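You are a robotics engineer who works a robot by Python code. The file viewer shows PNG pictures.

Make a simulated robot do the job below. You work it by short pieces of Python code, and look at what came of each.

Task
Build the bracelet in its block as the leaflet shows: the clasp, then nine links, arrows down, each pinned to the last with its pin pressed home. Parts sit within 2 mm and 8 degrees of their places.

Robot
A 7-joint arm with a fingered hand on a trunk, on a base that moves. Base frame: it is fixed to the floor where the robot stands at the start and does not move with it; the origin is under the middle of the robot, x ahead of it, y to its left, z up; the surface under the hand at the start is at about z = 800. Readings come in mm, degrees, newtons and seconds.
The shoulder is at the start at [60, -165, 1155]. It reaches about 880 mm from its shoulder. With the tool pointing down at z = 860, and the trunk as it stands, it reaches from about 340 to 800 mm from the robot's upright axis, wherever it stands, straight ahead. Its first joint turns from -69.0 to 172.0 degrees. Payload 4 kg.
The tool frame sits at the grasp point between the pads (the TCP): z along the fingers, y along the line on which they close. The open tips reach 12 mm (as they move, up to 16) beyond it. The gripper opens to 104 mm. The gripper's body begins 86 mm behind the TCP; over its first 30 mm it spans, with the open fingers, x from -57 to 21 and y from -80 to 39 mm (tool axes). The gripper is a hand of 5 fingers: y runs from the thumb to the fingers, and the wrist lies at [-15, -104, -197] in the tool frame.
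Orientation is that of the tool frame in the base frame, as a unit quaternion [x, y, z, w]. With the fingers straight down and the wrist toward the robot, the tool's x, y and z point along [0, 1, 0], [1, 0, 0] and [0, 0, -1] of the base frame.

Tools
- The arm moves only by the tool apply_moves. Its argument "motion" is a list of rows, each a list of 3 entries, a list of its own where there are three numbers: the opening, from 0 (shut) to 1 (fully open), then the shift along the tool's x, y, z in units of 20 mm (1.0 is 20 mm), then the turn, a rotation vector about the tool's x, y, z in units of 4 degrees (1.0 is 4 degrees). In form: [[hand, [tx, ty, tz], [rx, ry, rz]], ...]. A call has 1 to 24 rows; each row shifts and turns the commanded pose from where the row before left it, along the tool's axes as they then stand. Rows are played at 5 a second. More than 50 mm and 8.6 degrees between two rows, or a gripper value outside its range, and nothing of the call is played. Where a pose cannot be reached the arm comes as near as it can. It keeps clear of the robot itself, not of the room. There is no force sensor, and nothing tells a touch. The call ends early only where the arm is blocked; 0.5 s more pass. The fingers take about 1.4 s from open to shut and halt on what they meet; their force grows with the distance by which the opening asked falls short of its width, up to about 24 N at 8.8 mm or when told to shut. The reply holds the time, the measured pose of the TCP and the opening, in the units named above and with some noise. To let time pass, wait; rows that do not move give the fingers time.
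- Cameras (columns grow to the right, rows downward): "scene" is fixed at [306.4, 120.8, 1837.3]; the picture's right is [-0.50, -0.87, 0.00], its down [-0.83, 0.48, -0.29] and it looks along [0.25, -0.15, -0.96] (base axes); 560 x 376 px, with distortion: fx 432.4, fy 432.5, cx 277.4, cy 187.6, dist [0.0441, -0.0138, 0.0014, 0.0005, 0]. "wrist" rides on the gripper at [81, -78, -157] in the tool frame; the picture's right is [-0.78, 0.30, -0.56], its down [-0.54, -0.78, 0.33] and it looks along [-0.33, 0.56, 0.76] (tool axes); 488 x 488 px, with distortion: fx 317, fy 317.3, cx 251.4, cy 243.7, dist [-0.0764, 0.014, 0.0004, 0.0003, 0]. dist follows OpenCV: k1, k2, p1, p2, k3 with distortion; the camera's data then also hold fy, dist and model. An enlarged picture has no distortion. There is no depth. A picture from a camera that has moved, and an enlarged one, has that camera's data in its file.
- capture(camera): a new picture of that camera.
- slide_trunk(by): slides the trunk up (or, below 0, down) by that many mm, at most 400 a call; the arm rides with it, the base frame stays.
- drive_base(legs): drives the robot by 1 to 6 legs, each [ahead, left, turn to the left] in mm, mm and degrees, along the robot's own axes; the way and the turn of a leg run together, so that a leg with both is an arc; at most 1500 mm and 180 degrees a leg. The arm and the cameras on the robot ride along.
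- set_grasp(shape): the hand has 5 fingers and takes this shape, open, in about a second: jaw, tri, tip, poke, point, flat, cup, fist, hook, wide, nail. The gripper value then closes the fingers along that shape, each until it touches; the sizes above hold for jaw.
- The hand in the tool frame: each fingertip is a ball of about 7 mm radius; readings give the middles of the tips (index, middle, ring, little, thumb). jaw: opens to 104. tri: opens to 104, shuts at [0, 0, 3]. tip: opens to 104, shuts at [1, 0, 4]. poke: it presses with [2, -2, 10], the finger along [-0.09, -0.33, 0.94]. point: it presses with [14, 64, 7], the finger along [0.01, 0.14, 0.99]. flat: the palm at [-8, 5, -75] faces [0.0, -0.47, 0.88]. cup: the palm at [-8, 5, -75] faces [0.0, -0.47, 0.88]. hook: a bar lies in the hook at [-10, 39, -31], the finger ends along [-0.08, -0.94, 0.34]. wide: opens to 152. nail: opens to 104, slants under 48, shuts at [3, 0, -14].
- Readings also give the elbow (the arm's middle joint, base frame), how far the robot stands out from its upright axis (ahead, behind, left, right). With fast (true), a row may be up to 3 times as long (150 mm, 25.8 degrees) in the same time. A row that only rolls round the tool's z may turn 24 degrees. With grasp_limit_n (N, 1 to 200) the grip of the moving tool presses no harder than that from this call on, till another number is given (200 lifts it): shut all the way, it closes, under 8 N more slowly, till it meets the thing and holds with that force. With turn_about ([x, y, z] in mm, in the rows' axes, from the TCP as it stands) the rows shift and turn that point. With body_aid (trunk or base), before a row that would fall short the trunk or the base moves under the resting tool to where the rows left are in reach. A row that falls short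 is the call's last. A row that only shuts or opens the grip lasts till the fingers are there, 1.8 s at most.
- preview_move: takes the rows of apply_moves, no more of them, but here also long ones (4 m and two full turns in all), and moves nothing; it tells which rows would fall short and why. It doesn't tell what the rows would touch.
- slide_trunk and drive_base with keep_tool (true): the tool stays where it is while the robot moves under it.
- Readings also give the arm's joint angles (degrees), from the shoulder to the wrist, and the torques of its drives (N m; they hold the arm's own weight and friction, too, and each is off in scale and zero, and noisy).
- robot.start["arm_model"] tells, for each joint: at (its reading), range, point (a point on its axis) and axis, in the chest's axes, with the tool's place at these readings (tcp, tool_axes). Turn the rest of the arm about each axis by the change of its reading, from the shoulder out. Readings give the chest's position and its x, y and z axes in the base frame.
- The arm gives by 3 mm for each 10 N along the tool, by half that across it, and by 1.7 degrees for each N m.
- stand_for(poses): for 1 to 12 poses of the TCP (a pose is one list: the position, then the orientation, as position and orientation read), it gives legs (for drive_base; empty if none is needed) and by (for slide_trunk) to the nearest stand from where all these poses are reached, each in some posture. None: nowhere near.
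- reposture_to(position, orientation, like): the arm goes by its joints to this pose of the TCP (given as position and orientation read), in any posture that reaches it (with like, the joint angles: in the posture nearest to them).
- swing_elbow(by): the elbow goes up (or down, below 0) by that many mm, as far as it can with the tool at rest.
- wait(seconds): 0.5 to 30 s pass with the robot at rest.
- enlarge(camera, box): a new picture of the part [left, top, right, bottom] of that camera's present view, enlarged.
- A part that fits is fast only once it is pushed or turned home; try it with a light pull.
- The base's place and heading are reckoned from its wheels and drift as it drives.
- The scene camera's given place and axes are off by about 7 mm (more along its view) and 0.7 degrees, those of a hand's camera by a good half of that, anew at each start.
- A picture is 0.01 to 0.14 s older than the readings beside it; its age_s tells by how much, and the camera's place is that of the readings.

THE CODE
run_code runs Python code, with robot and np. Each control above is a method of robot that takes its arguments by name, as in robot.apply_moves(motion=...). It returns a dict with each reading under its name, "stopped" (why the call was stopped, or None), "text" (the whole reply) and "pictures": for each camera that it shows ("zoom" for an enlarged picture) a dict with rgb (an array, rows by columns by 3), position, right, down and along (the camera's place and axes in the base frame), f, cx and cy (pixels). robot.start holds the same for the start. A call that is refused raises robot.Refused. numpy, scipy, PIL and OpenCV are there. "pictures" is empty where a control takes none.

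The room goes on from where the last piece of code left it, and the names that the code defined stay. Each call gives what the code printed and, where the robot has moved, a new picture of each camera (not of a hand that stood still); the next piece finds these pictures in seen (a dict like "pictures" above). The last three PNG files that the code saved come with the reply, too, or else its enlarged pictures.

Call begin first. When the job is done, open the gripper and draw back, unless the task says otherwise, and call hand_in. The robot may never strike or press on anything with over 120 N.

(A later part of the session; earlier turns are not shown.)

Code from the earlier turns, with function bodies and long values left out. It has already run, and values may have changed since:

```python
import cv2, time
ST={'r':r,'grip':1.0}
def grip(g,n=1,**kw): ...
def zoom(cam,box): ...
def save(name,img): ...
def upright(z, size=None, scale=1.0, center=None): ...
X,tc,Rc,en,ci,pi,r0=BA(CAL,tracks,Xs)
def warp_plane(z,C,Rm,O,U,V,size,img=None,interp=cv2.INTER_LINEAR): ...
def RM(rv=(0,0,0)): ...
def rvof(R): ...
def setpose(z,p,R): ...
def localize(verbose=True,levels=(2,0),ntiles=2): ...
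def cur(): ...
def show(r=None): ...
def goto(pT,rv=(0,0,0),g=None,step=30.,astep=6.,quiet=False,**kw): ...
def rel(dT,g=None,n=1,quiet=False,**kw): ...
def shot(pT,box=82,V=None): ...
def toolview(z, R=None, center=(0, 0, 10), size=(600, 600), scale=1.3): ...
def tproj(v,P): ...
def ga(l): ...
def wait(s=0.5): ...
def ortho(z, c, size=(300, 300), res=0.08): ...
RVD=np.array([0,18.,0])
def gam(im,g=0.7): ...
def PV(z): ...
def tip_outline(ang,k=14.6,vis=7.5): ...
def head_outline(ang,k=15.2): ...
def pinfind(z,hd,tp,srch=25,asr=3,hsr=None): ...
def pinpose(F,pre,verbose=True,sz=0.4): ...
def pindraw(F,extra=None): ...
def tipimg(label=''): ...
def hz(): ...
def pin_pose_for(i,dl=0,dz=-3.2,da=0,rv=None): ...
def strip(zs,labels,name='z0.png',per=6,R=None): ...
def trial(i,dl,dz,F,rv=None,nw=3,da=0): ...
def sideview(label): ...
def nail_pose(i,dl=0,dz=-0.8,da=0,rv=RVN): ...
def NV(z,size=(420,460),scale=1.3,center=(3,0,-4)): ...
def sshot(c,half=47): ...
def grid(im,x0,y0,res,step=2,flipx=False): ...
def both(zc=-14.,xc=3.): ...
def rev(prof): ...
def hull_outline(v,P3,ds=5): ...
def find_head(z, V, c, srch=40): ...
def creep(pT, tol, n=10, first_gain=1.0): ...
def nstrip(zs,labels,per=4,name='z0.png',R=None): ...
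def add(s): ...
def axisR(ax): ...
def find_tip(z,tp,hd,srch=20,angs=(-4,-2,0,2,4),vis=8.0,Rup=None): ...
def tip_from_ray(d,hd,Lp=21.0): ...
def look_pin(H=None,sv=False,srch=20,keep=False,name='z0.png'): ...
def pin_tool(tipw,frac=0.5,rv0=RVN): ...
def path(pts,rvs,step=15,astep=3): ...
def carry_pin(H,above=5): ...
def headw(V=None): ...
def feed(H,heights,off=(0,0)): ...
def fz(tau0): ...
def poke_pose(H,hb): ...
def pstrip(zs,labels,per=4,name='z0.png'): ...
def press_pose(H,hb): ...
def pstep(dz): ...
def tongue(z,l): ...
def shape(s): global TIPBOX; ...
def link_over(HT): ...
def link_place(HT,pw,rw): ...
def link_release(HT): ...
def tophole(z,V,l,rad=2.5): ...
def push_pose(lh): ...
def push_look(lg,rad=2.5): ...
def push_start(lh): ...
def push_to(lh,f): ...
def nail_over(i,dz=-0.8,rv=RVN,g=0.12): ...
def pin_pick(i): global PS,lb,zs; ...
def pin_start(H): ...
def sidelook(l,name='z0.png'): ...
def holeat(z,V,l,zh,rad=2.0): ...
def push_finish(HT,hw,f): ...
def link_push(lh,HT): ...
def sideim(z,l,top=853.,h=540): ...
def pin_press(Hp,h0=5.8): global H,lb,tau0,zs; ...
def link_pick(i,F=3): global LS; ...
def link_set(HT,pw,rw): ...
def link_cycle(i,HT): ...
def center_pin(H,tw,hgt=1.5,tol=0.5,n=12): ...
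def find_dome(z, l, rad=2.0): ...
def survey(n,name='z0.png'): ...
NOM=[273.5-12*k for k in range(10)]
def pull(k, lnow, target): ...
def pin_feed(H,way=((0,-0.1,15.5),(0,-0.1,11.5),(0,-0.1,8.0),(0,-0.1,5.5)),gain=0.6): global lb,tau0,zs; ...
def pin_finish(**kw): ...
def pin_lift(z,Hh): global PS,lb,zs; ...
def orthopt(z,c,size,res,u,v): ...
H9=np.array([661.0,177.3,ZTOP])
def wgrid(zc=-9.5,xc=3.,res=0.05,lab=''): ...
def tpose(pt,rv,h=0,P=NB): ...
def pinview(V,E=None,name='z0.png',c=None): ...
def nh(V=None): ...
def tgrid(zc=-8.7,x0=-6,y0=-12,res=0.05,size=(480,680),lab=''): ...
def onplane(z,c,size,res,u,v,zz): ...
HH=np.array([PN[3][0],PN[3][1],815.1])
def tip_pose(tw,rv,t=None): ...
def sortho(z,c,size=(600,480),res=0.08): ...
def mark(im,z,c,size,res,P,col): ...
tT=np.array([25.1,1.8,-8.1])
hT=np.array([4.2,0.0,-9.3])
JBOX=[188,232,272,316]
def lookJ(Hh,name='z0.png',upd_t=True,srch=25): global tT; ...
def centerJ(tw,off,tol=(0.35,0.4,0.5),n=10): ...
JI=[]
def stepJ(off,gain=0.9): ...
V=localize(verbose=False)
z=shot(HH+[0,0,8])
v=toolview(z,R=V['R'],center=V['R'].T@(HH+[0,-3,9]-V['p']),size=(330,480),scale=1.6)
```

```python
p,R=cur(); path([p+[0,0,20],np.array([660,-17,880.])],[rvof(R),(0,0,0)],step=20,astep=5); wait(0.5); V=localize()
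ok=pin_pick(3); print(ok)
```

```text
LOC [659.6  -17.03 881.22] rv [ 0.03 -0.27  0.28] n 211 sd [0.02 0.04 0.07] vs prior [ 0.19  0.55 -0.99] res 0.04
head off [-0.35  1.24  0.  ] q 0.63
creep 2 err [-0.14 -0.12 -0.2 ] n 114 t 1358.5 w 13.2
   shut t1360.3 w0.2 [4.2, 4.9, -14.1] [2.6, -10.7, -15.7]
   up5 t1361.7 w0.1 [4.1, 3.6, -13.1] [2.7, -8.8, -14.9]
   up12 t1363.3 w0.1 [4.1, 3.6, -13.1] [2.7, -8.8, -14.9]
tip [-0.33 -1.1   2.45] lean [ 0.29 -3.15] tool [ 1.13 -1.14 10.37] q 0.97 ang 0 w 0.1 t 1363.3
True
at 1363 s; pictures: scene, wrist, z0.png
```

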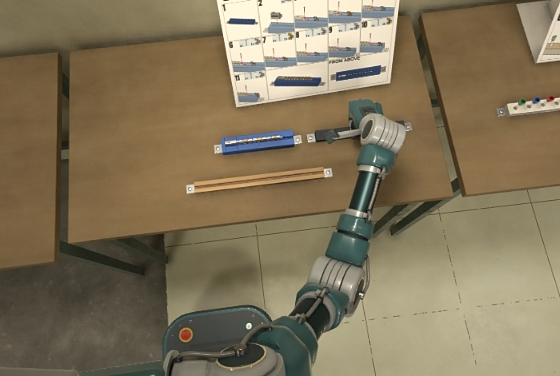

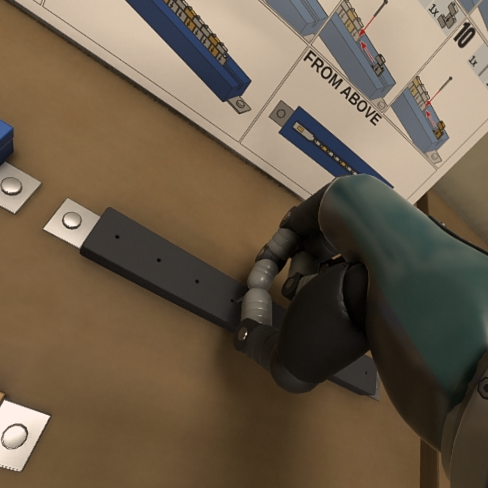

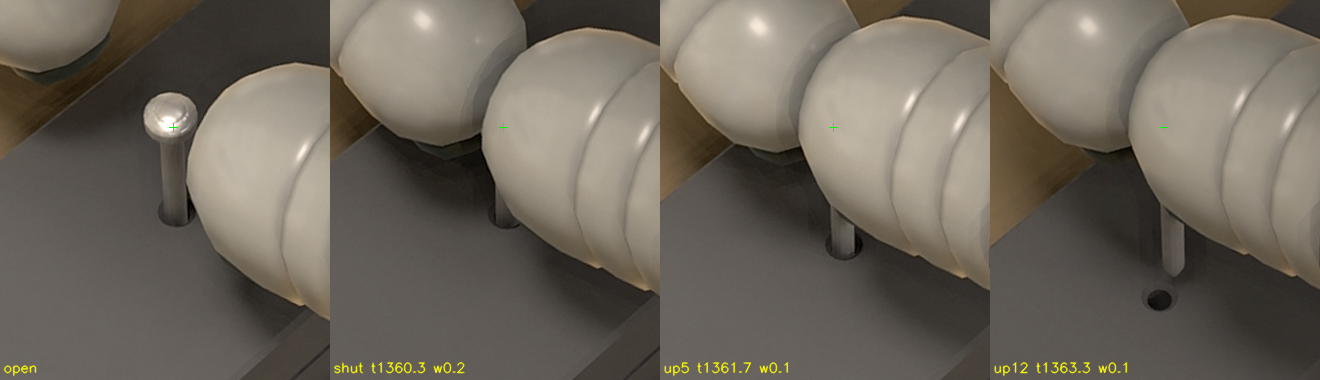

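```python
H=H9.copy(); ok=pin_start(H); print(ok)
```

```text
tip [1.05 0.96 5.53] lean [-0.17 -2.45] tool [ 0.88 -1.17 10.35] q 1.00 ang -4 w 0.1 t 1367.5
tip [-0.21 -0.86  2.67] lean [-0.31 -2.6 ] tool [ 0.83 -1.22 10.35] q 0.94 ang -2 w 0.1 t 1368.5
tip [-1.03  0.54  1.82] lean [-0.31 -2.58] tool [ 0.83 -1.22 10.35] q 0.95 ang -4 w 0.1 t 1369.5
tip [0.21 0.6  2.13] lean [-0.01 -2.62] tool [ 0.82 -1.11 10.35] q 0.76 ang -4 w 0.1 t 1370.6
tip [ 0.84 -0.7  -3.07] lean [ 2.03 -4.98] tool [-0.02 -0.33 10.25] q 0.76 ang -4 w 0.1 t 1371.7
True
at 1372 s; pictures: scene, wrist, z0.png
```

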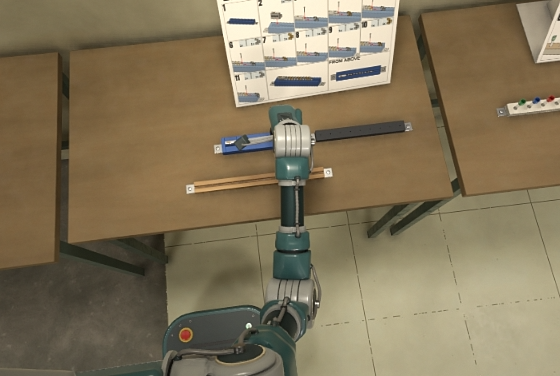

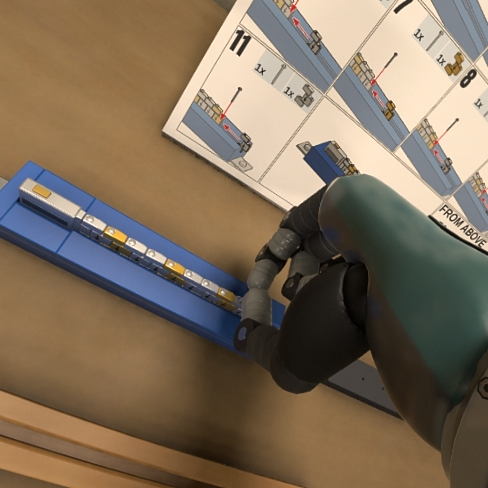

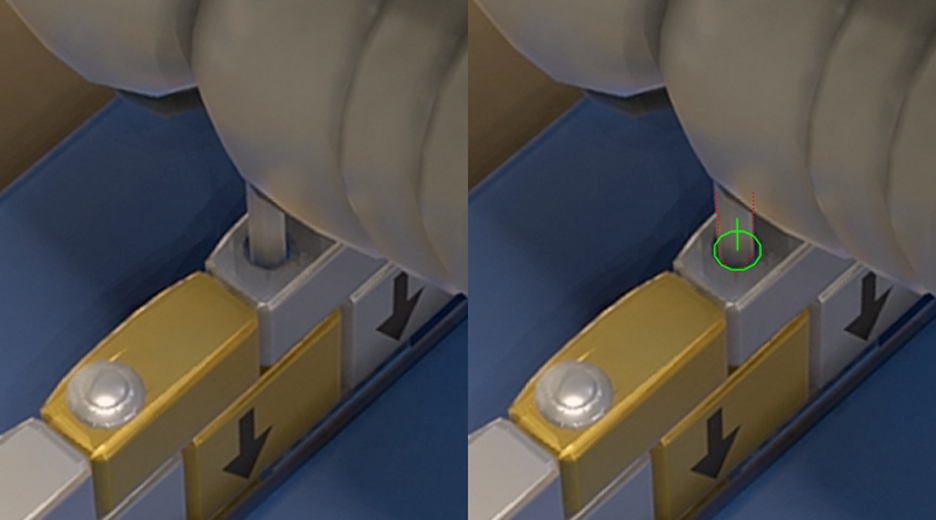

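```python
zS,hn=pin_finish()
```

```text
(0.0 0.4 h16.3 F1) (0.0 -0.0 h12.3 F3) (0.1 -0.6 h8.0 F3) (-0.5 -0.4 h7.0 F4)
head [ 0.11 -0.53  5.78] on axis [-0.21 -0.22  6.41] q 0.88
creep 0 err [ 0.32 -0.39 -0.64] n 135 t 1383.5 w 0.0
(0.5 0.2 h8.3 F1) (0.3 0.7 h7.5 F5) (1.1 0.5 h6.4 F6) (0.7 0.4 h2.6 F6) (0.4 0.1 h0.8 F7) (0.5 -0.1 h-0.1 F10) (0.9 -0.2 h-0.4 F11)
next tongue [660.9  164.84 830.7 ] q 1.15
at 1397 s; pictures: scene, wrist, z1.png, z0.png
```

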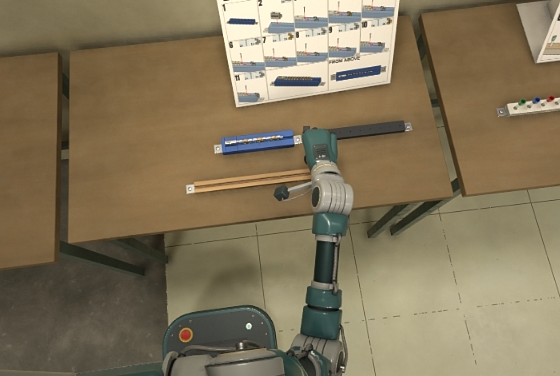

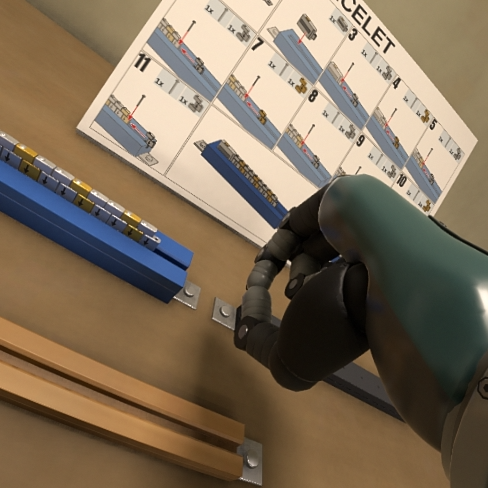

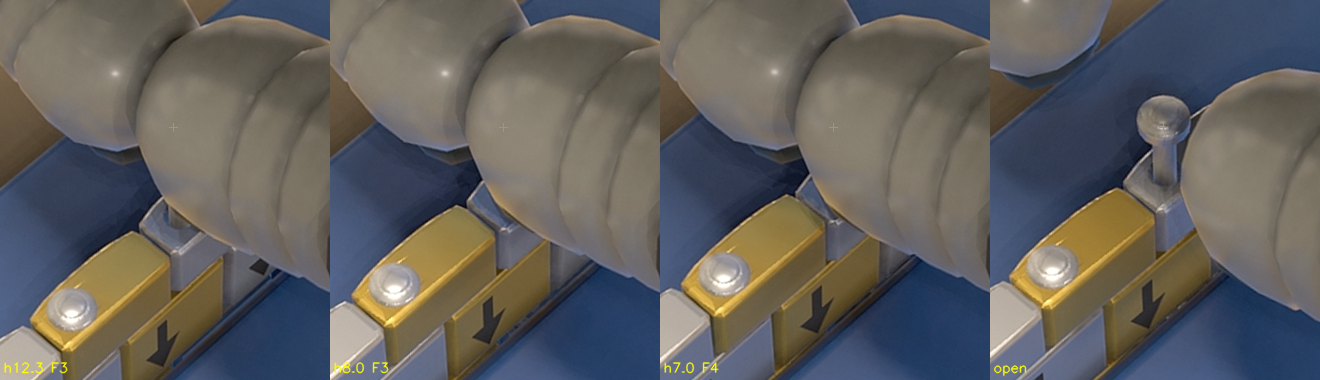

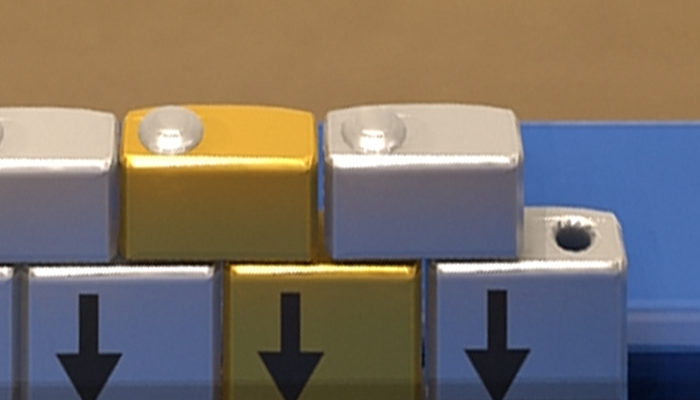

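```python
rel((0,0,25),n=2,quiet=True)
pos=survey(9); print(np.round([pos[k][1]-pos[k+1][1] for k in range(8)],2))
ims=[]
for l in (190,225,262,296):
    goto((622,l-72,880),(0,-25,0),quiet=True) if l==190 else None
    goto((622,l-72,866),(0,-25,0),quiet=True); wait(0.5); V=localize(verbose=False); z=shot((ga(l),l,830),box=96)
    res=0.06; O=np.array([ga(l),l+27,846.]); ims.append(gam(warp_plane(z,z['C'],z['Rc'],O,np.array([0,-res,0]),np.array([0,0,-res]),(900,440),interp=cv2.INTER_CUBIC),0.9))
save('z1.png',np.vstack([np.hstack([ims[3],ims[2]]),np.hstack([ims[1],ims[0]])]))
```

```text
1 dl 0.06 da 0.20 q 1.00 | 2 dl -0.22 da 0.16 q 0.97 | 3 dl -0.38 da 0.08 q 1.00 | 4 dl -0.62 da -0.05 q 0.98 | 5 dl -0.90 da -0.05 q 0.97 | 6 dl -0.70 da 0.03 q 0.97 | 7 dl -0.42 da -0.04 q 1.00 | 8 dl -0.38 da 0.12 q 0.98 | 9 dl -0.54 da 0.07 q 0.97 | 
[12.28 12.16 12.24 12.28 11.8  11.72 11.96 12.16]
at 1410 s; pictures: scene, wrist, z0.png, z1.png
```

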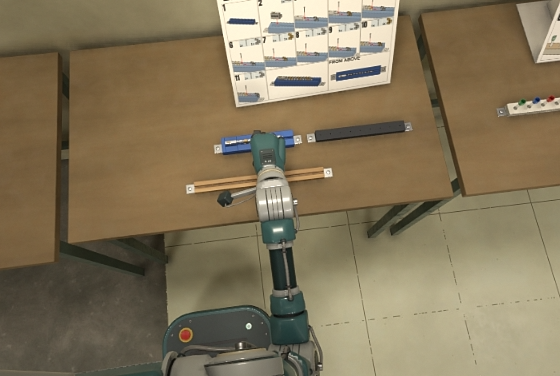

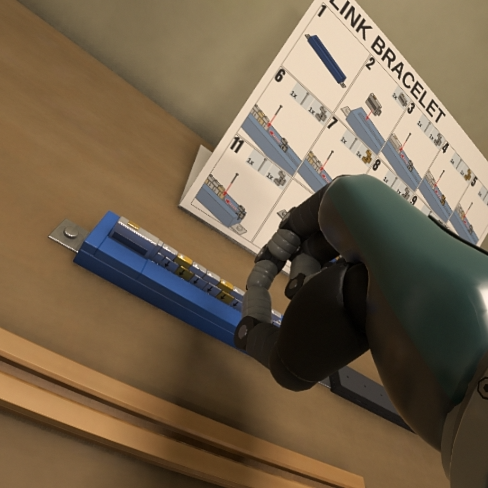

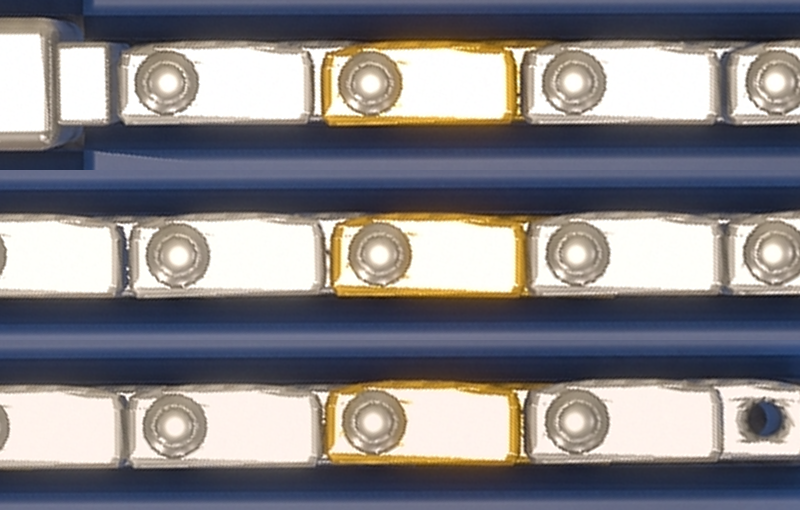

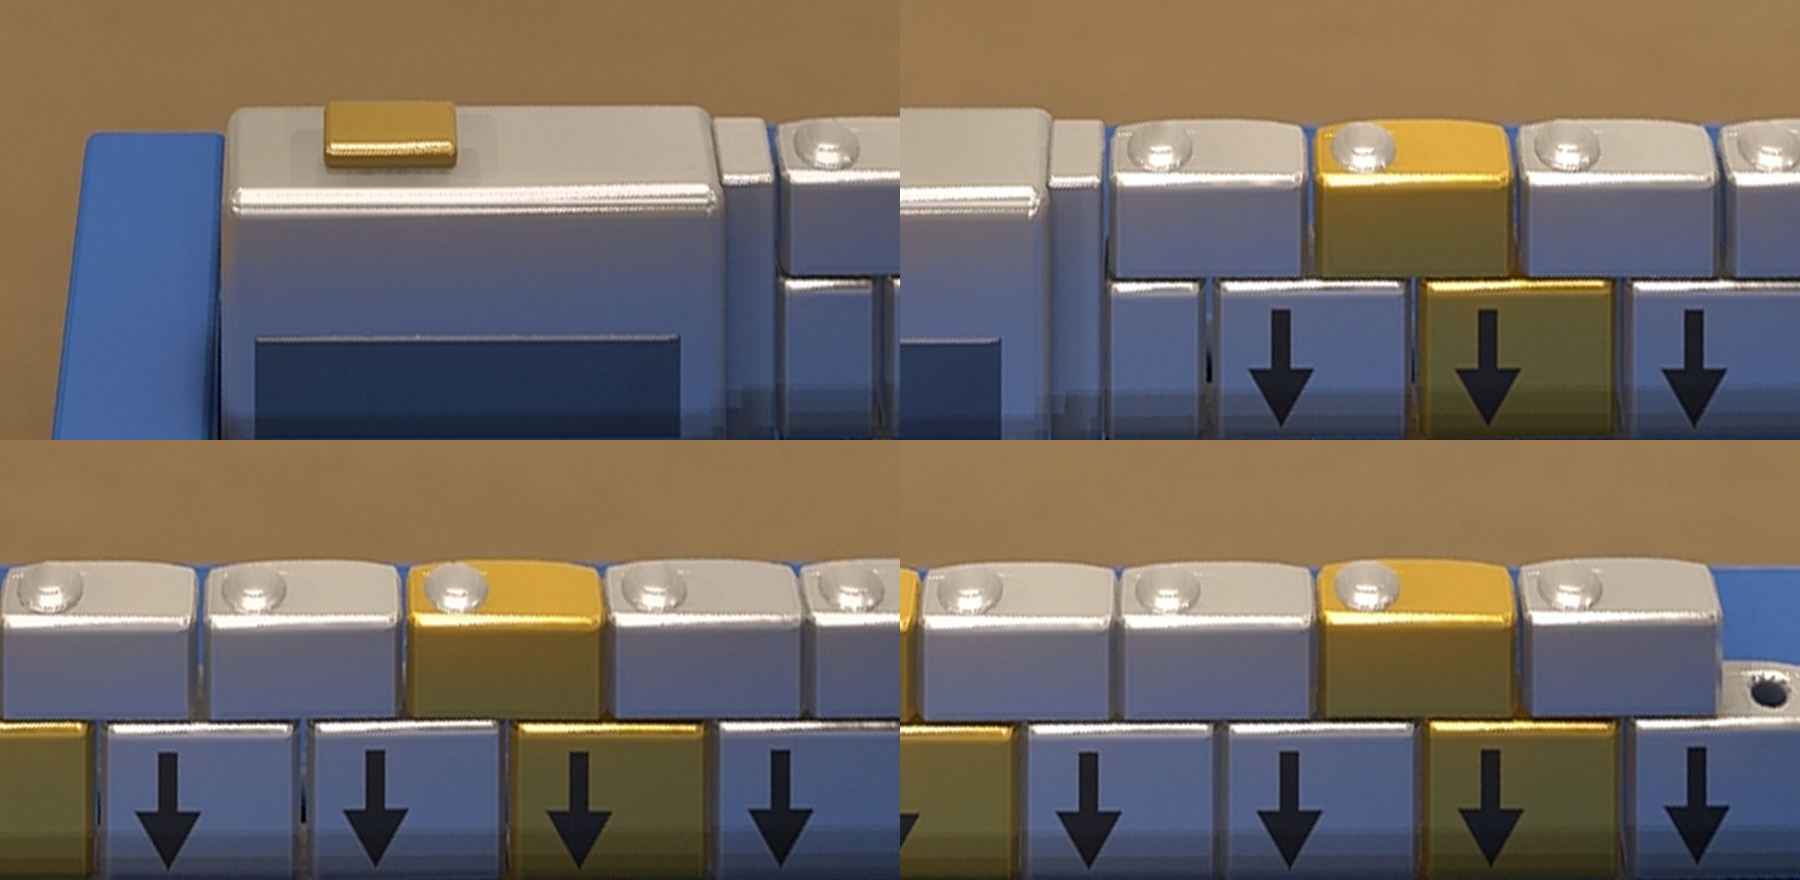

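```python
rel((0,0,50),n=3,quiet=True); grip(1.0,grasp_limit_n=200)
goto((560,130,960),(0,-15,0),step=25,quiet=True); wait(0.5); V=localize()
z=shot((ga(235),235,830),box=230); v=upright(z,size=(900,420),scale=1.7); a=gam(v['rgb'],0.8)
goto((520,60,1000),(0,-20,0),step=25,quiet=True); wait(1.0); show()
b=zoom('scene',[205,55,405,190])['rgb']
save('z0.png',a); save('z1.png',cv2.resize(b,None,fx=1.7,fy=1.7,interpolation=cv2.INTER_CUBIC))
```

```text
LOC [561.22 130.63 960.48] rv [ -0.16 -14.81   0.11] n 442 sd [0.03 0.08 0.09] vs prior [0.6  1.1  0.49] res 0.05
t 1416.5 T [ 519.11   57.92 1000.15] rv [ -0.04 -20.06   0.06] w 101.8 tips [0.1, 58.2, 2.0] [0.1, -58.9, 2.2] stop None
at 1416 s; pictures: scene, wrist, z0.png, z1.png
```

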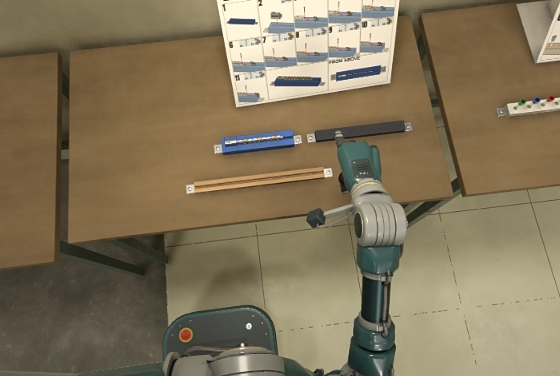

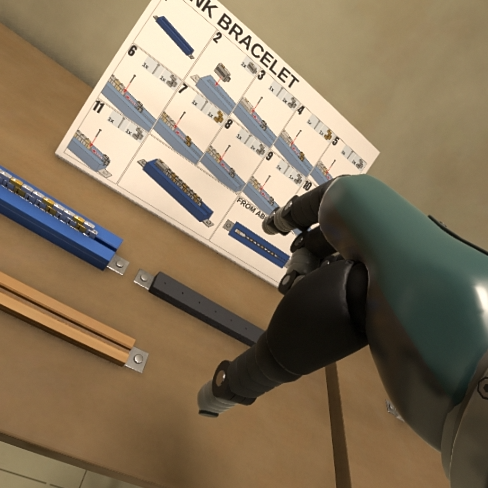

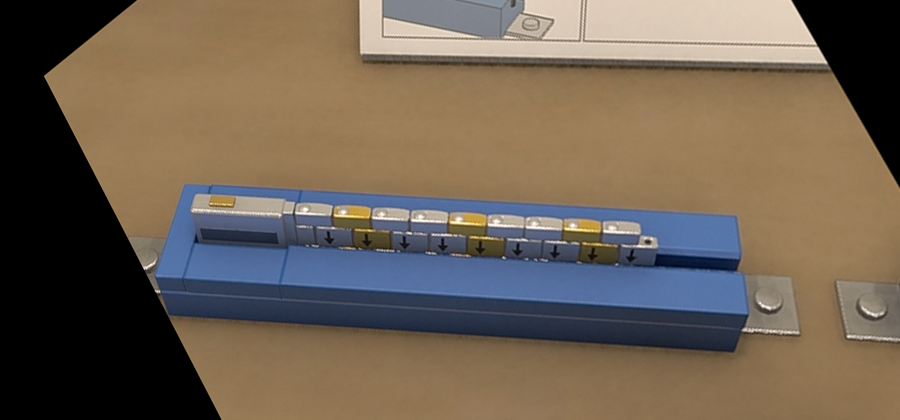

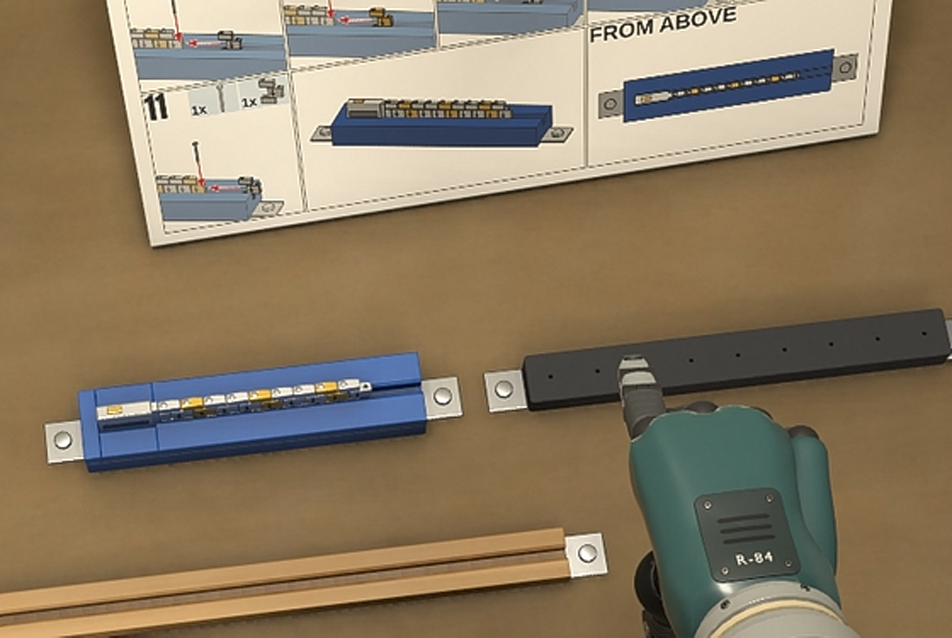

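```python
z=zoom('wrist',[132,140,226,234]); v=upright(z,size=(900,420),scale=1.6); save('z0.png',np.vstack([v['rgb'],a]))
```

```text
at 1416 s; pictures: z0.png
```

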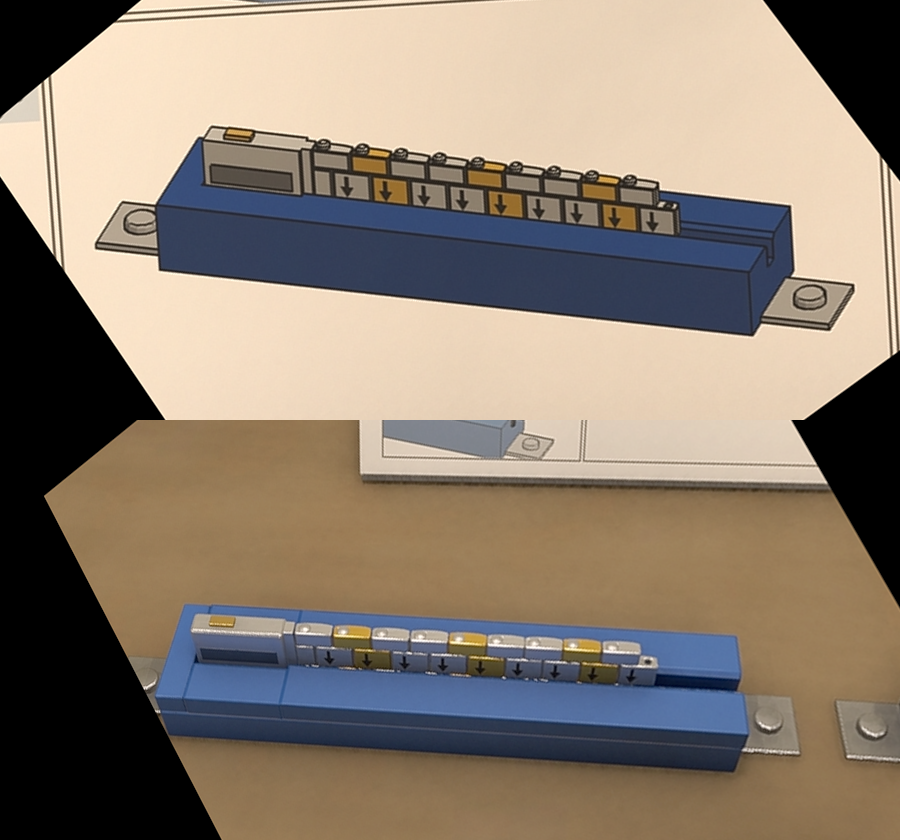

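```python
shape('tip'); grip(0.1)
ims=[]
for l in (311.,281.):
    pT=np.array([ga(l),l,0])-RM(RVD)@tc; pT[2]=892
    goto(pT+[0,0,30],RVD,quiet=True) if l==311. else None
    goto(pT,RVD,quiet=True); wait(0.5); V=localize(); z=shot((ga(l),l,828),box=70); print(z['C'])
    im=gam(ortho(z,(ga(l),l,823.),(700,500),0.03),0.6).copy()
    for k in range(-10,11):
        u=int(round(349.5-k/0.03)); cv2.line(im,(u,0),(u,14 if k%2 else 26),(255,255,0),1)
        if k%2==0: cv2.putText(im,'%d'%(l+k),(u-14,40),0,0.42,(255,255,0),1,cv2.LINE_AA)
    ims.append(im)
save('z0.png',np.hstack(ims))
```

```text
LOC [686.93 233.6  891.08] rv [ 0.03 17.69  0.07] n 127 sd [0.03 0.04 0.06] vs prior [ 0.23  1.38 -0.26] res 0.06
[ 658.46  311.95 1064.98]
LOC [687.62 202.26 891.12] rv [ 0.11 18.17  0.03] n 162 sd [0.02 0.03 0.05] vs prior [ 0.17  1.19 -0.24] res 0.08
[ 660.68  280.4  1065.37]
at 1425 s; pictures: scene, wrist, z0.png
```

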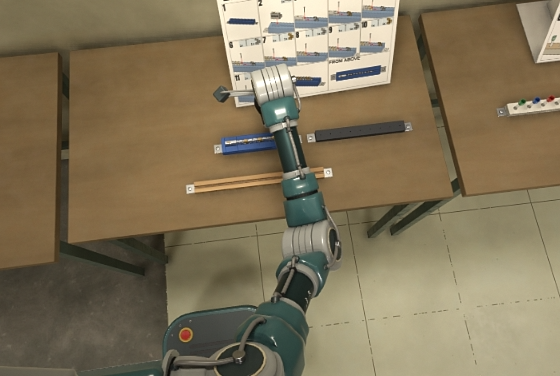

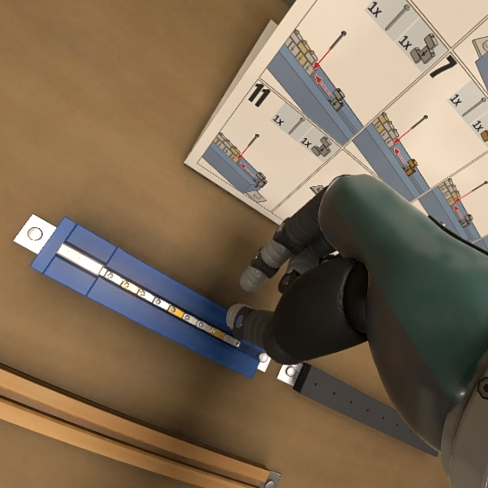

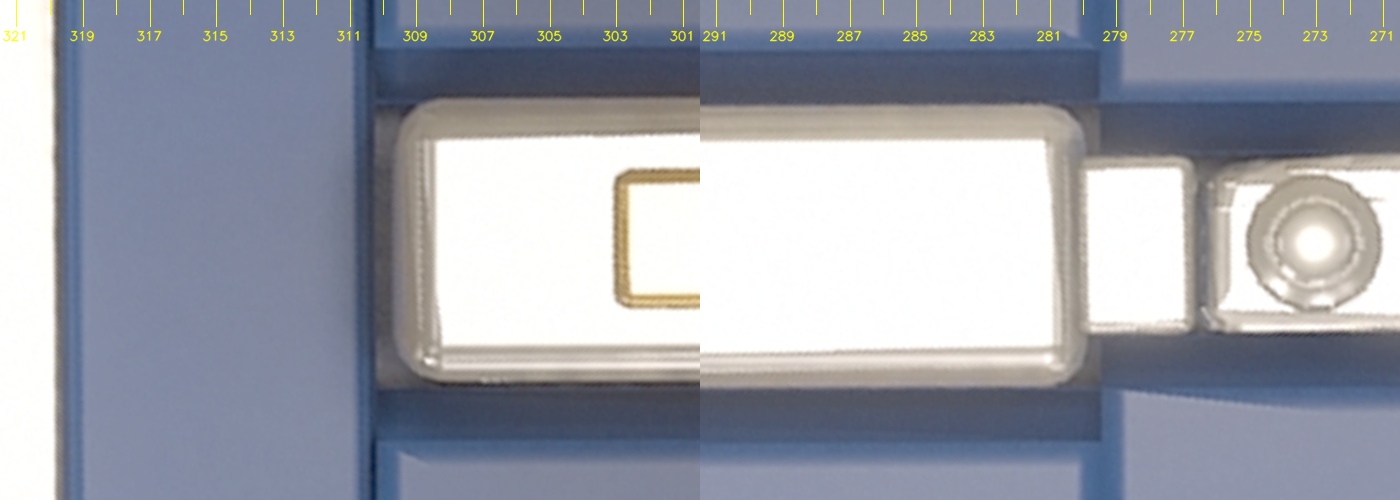

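```python
pull(4,pos[4][1],NOM[4]+0.1)
pos=survey(9); print(np.round([pos[k][1]-pos[k+1][1] for k in range(8)],2))
```

```text
creep 0 err [0.44 0.36 0.13] n 159 t 1432.6 w 18.2
moved [-0.87  1.44 -0.41]
moved [-0.21  1.07 -0.63]
1 dl 0.02 da 0.16 q 1.00 | 2 dl -0.18 da 0.12 q 0.97 | 3 dl -0.06 da -0.00 q 0.98 | 4 dl -0.14 da -0.08 q 0.99 | 5 dl -0.22 da -0.04 q 0.97 | 6 dl -0.22 da 0.20 q 0.97 | 7 dl -0.30 da 0.16 q 1.00 | 8 dl -0.38 da 0.16 q 1.00 | 9 dl -0.54 da 0.15 q 0.97 | 
[12.2  11.88 12.08 12.08 12.   12.08 12.08 12.16]
at 1448 s; pictures: scene, wrist, z1.png, z0.png
```

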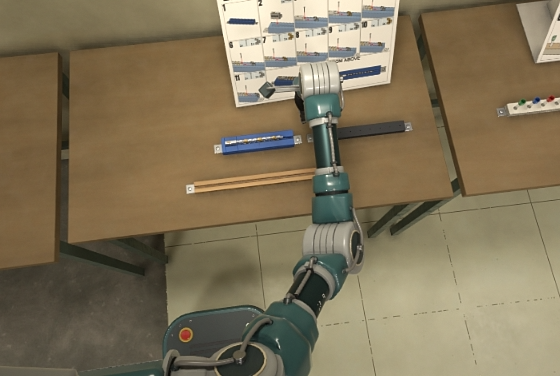

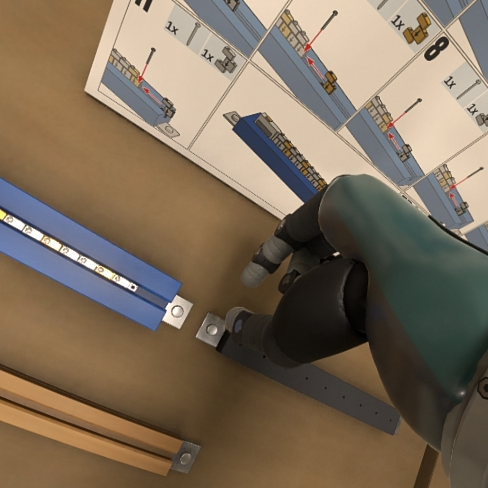

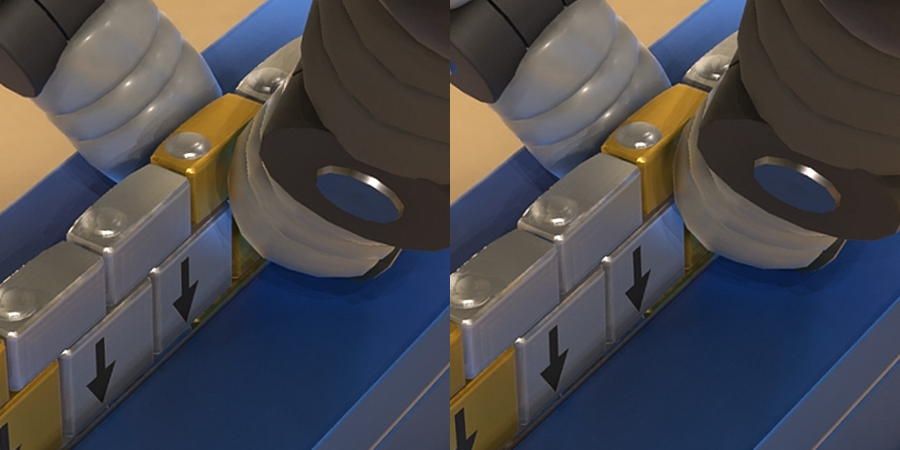

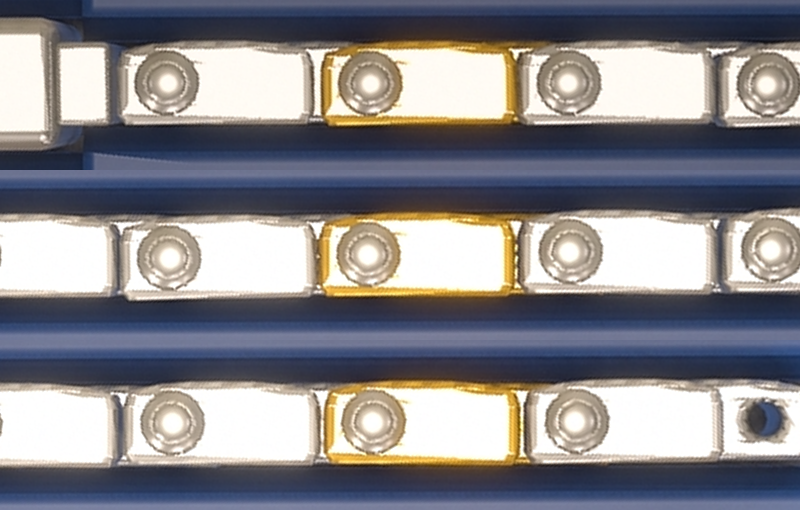

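```python
rel((0,0,25),n=2,quiet=True); ims=[]
for l in (196,250):
    goto((618,l-72,885),(0,-25,0),step=20,quiet=True); wait(0.5); V=localize(verbose=False); z=shot((ga(l),l,830),box=125)
    res=0.07; O=np.array([ga(l),l+35,845.]); ims.append(gam(warp_plane(z,z['C'],z['Rc'],O,np.array([0,-res,0]),np.array([0,0,-res]),(1000,360),interp=cv2.INTER_CUBIC),0.9))
save('z0.png',np.vstack(ims[::-1]))
rel((0,0,50),n=3,quiet=True); grip(1.0,grasp_limit_n=200)
goto((500,60,1010),(0,-20,0),step=25,quiet=True); wait(2.0); show()
b=zoom('scene',[180,95,420,210])['rgb']; save('z1.png',cv2.resize(b,None,fx=1.7,fy=1.7,interpolation=cv2.INTER_CUBIC))
```

```text
t 1463.1 T [ 497.12   60.33 1012.64] rv [  0.22 -20.08   0.31] w 89.9 tips [0.1, 57.8, 1.2] [0.8, -58.5, 0.9] stop None
at 1464 s; pictures: scene, wrist, z0.png, z1.png
```

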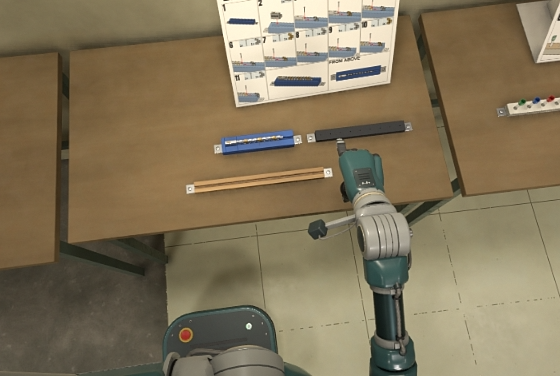

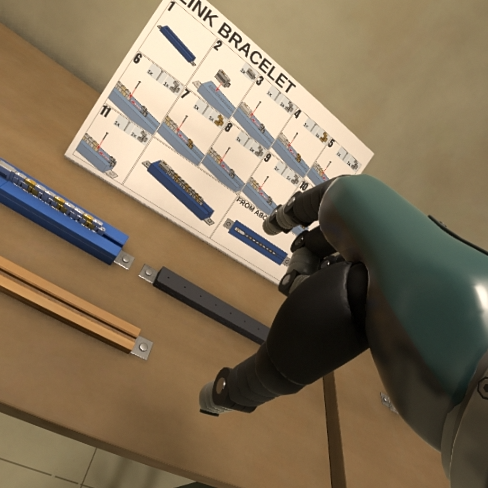

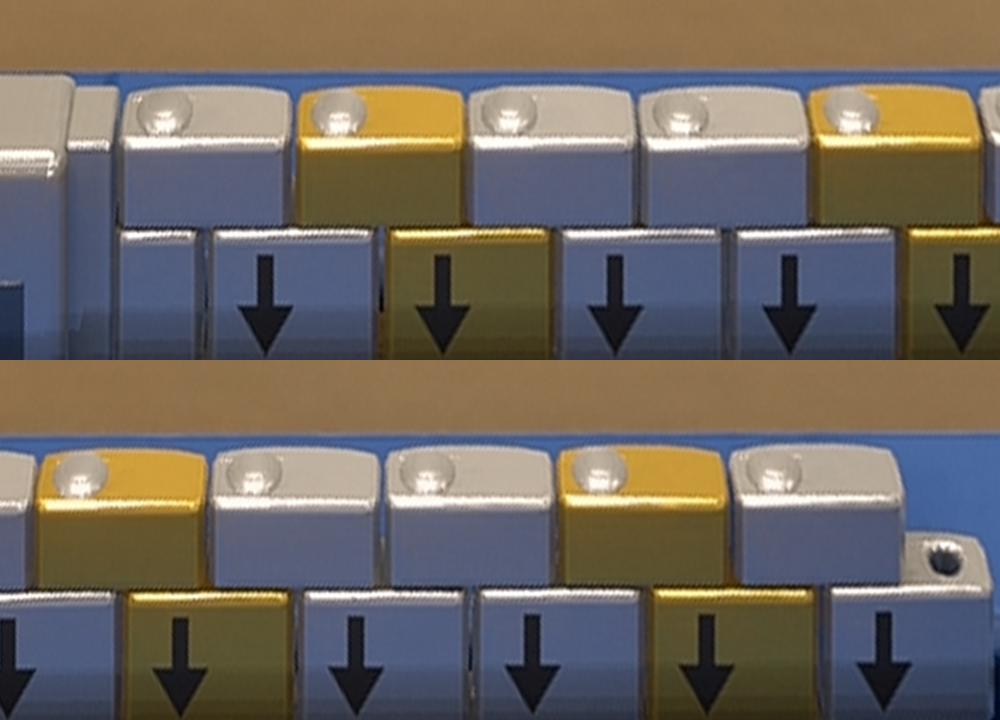

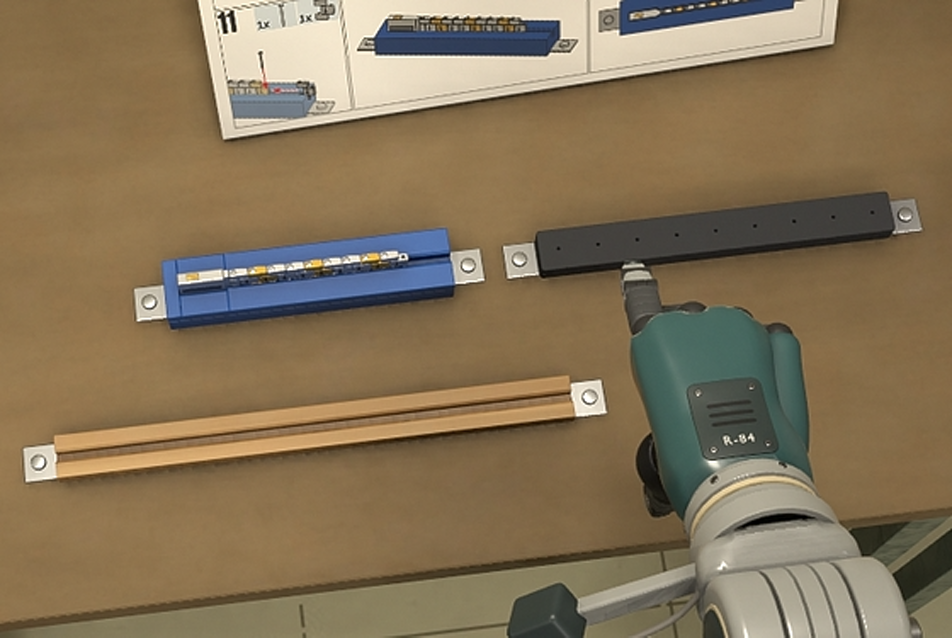

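Request:
hand_in()

```text
Handed in.
```

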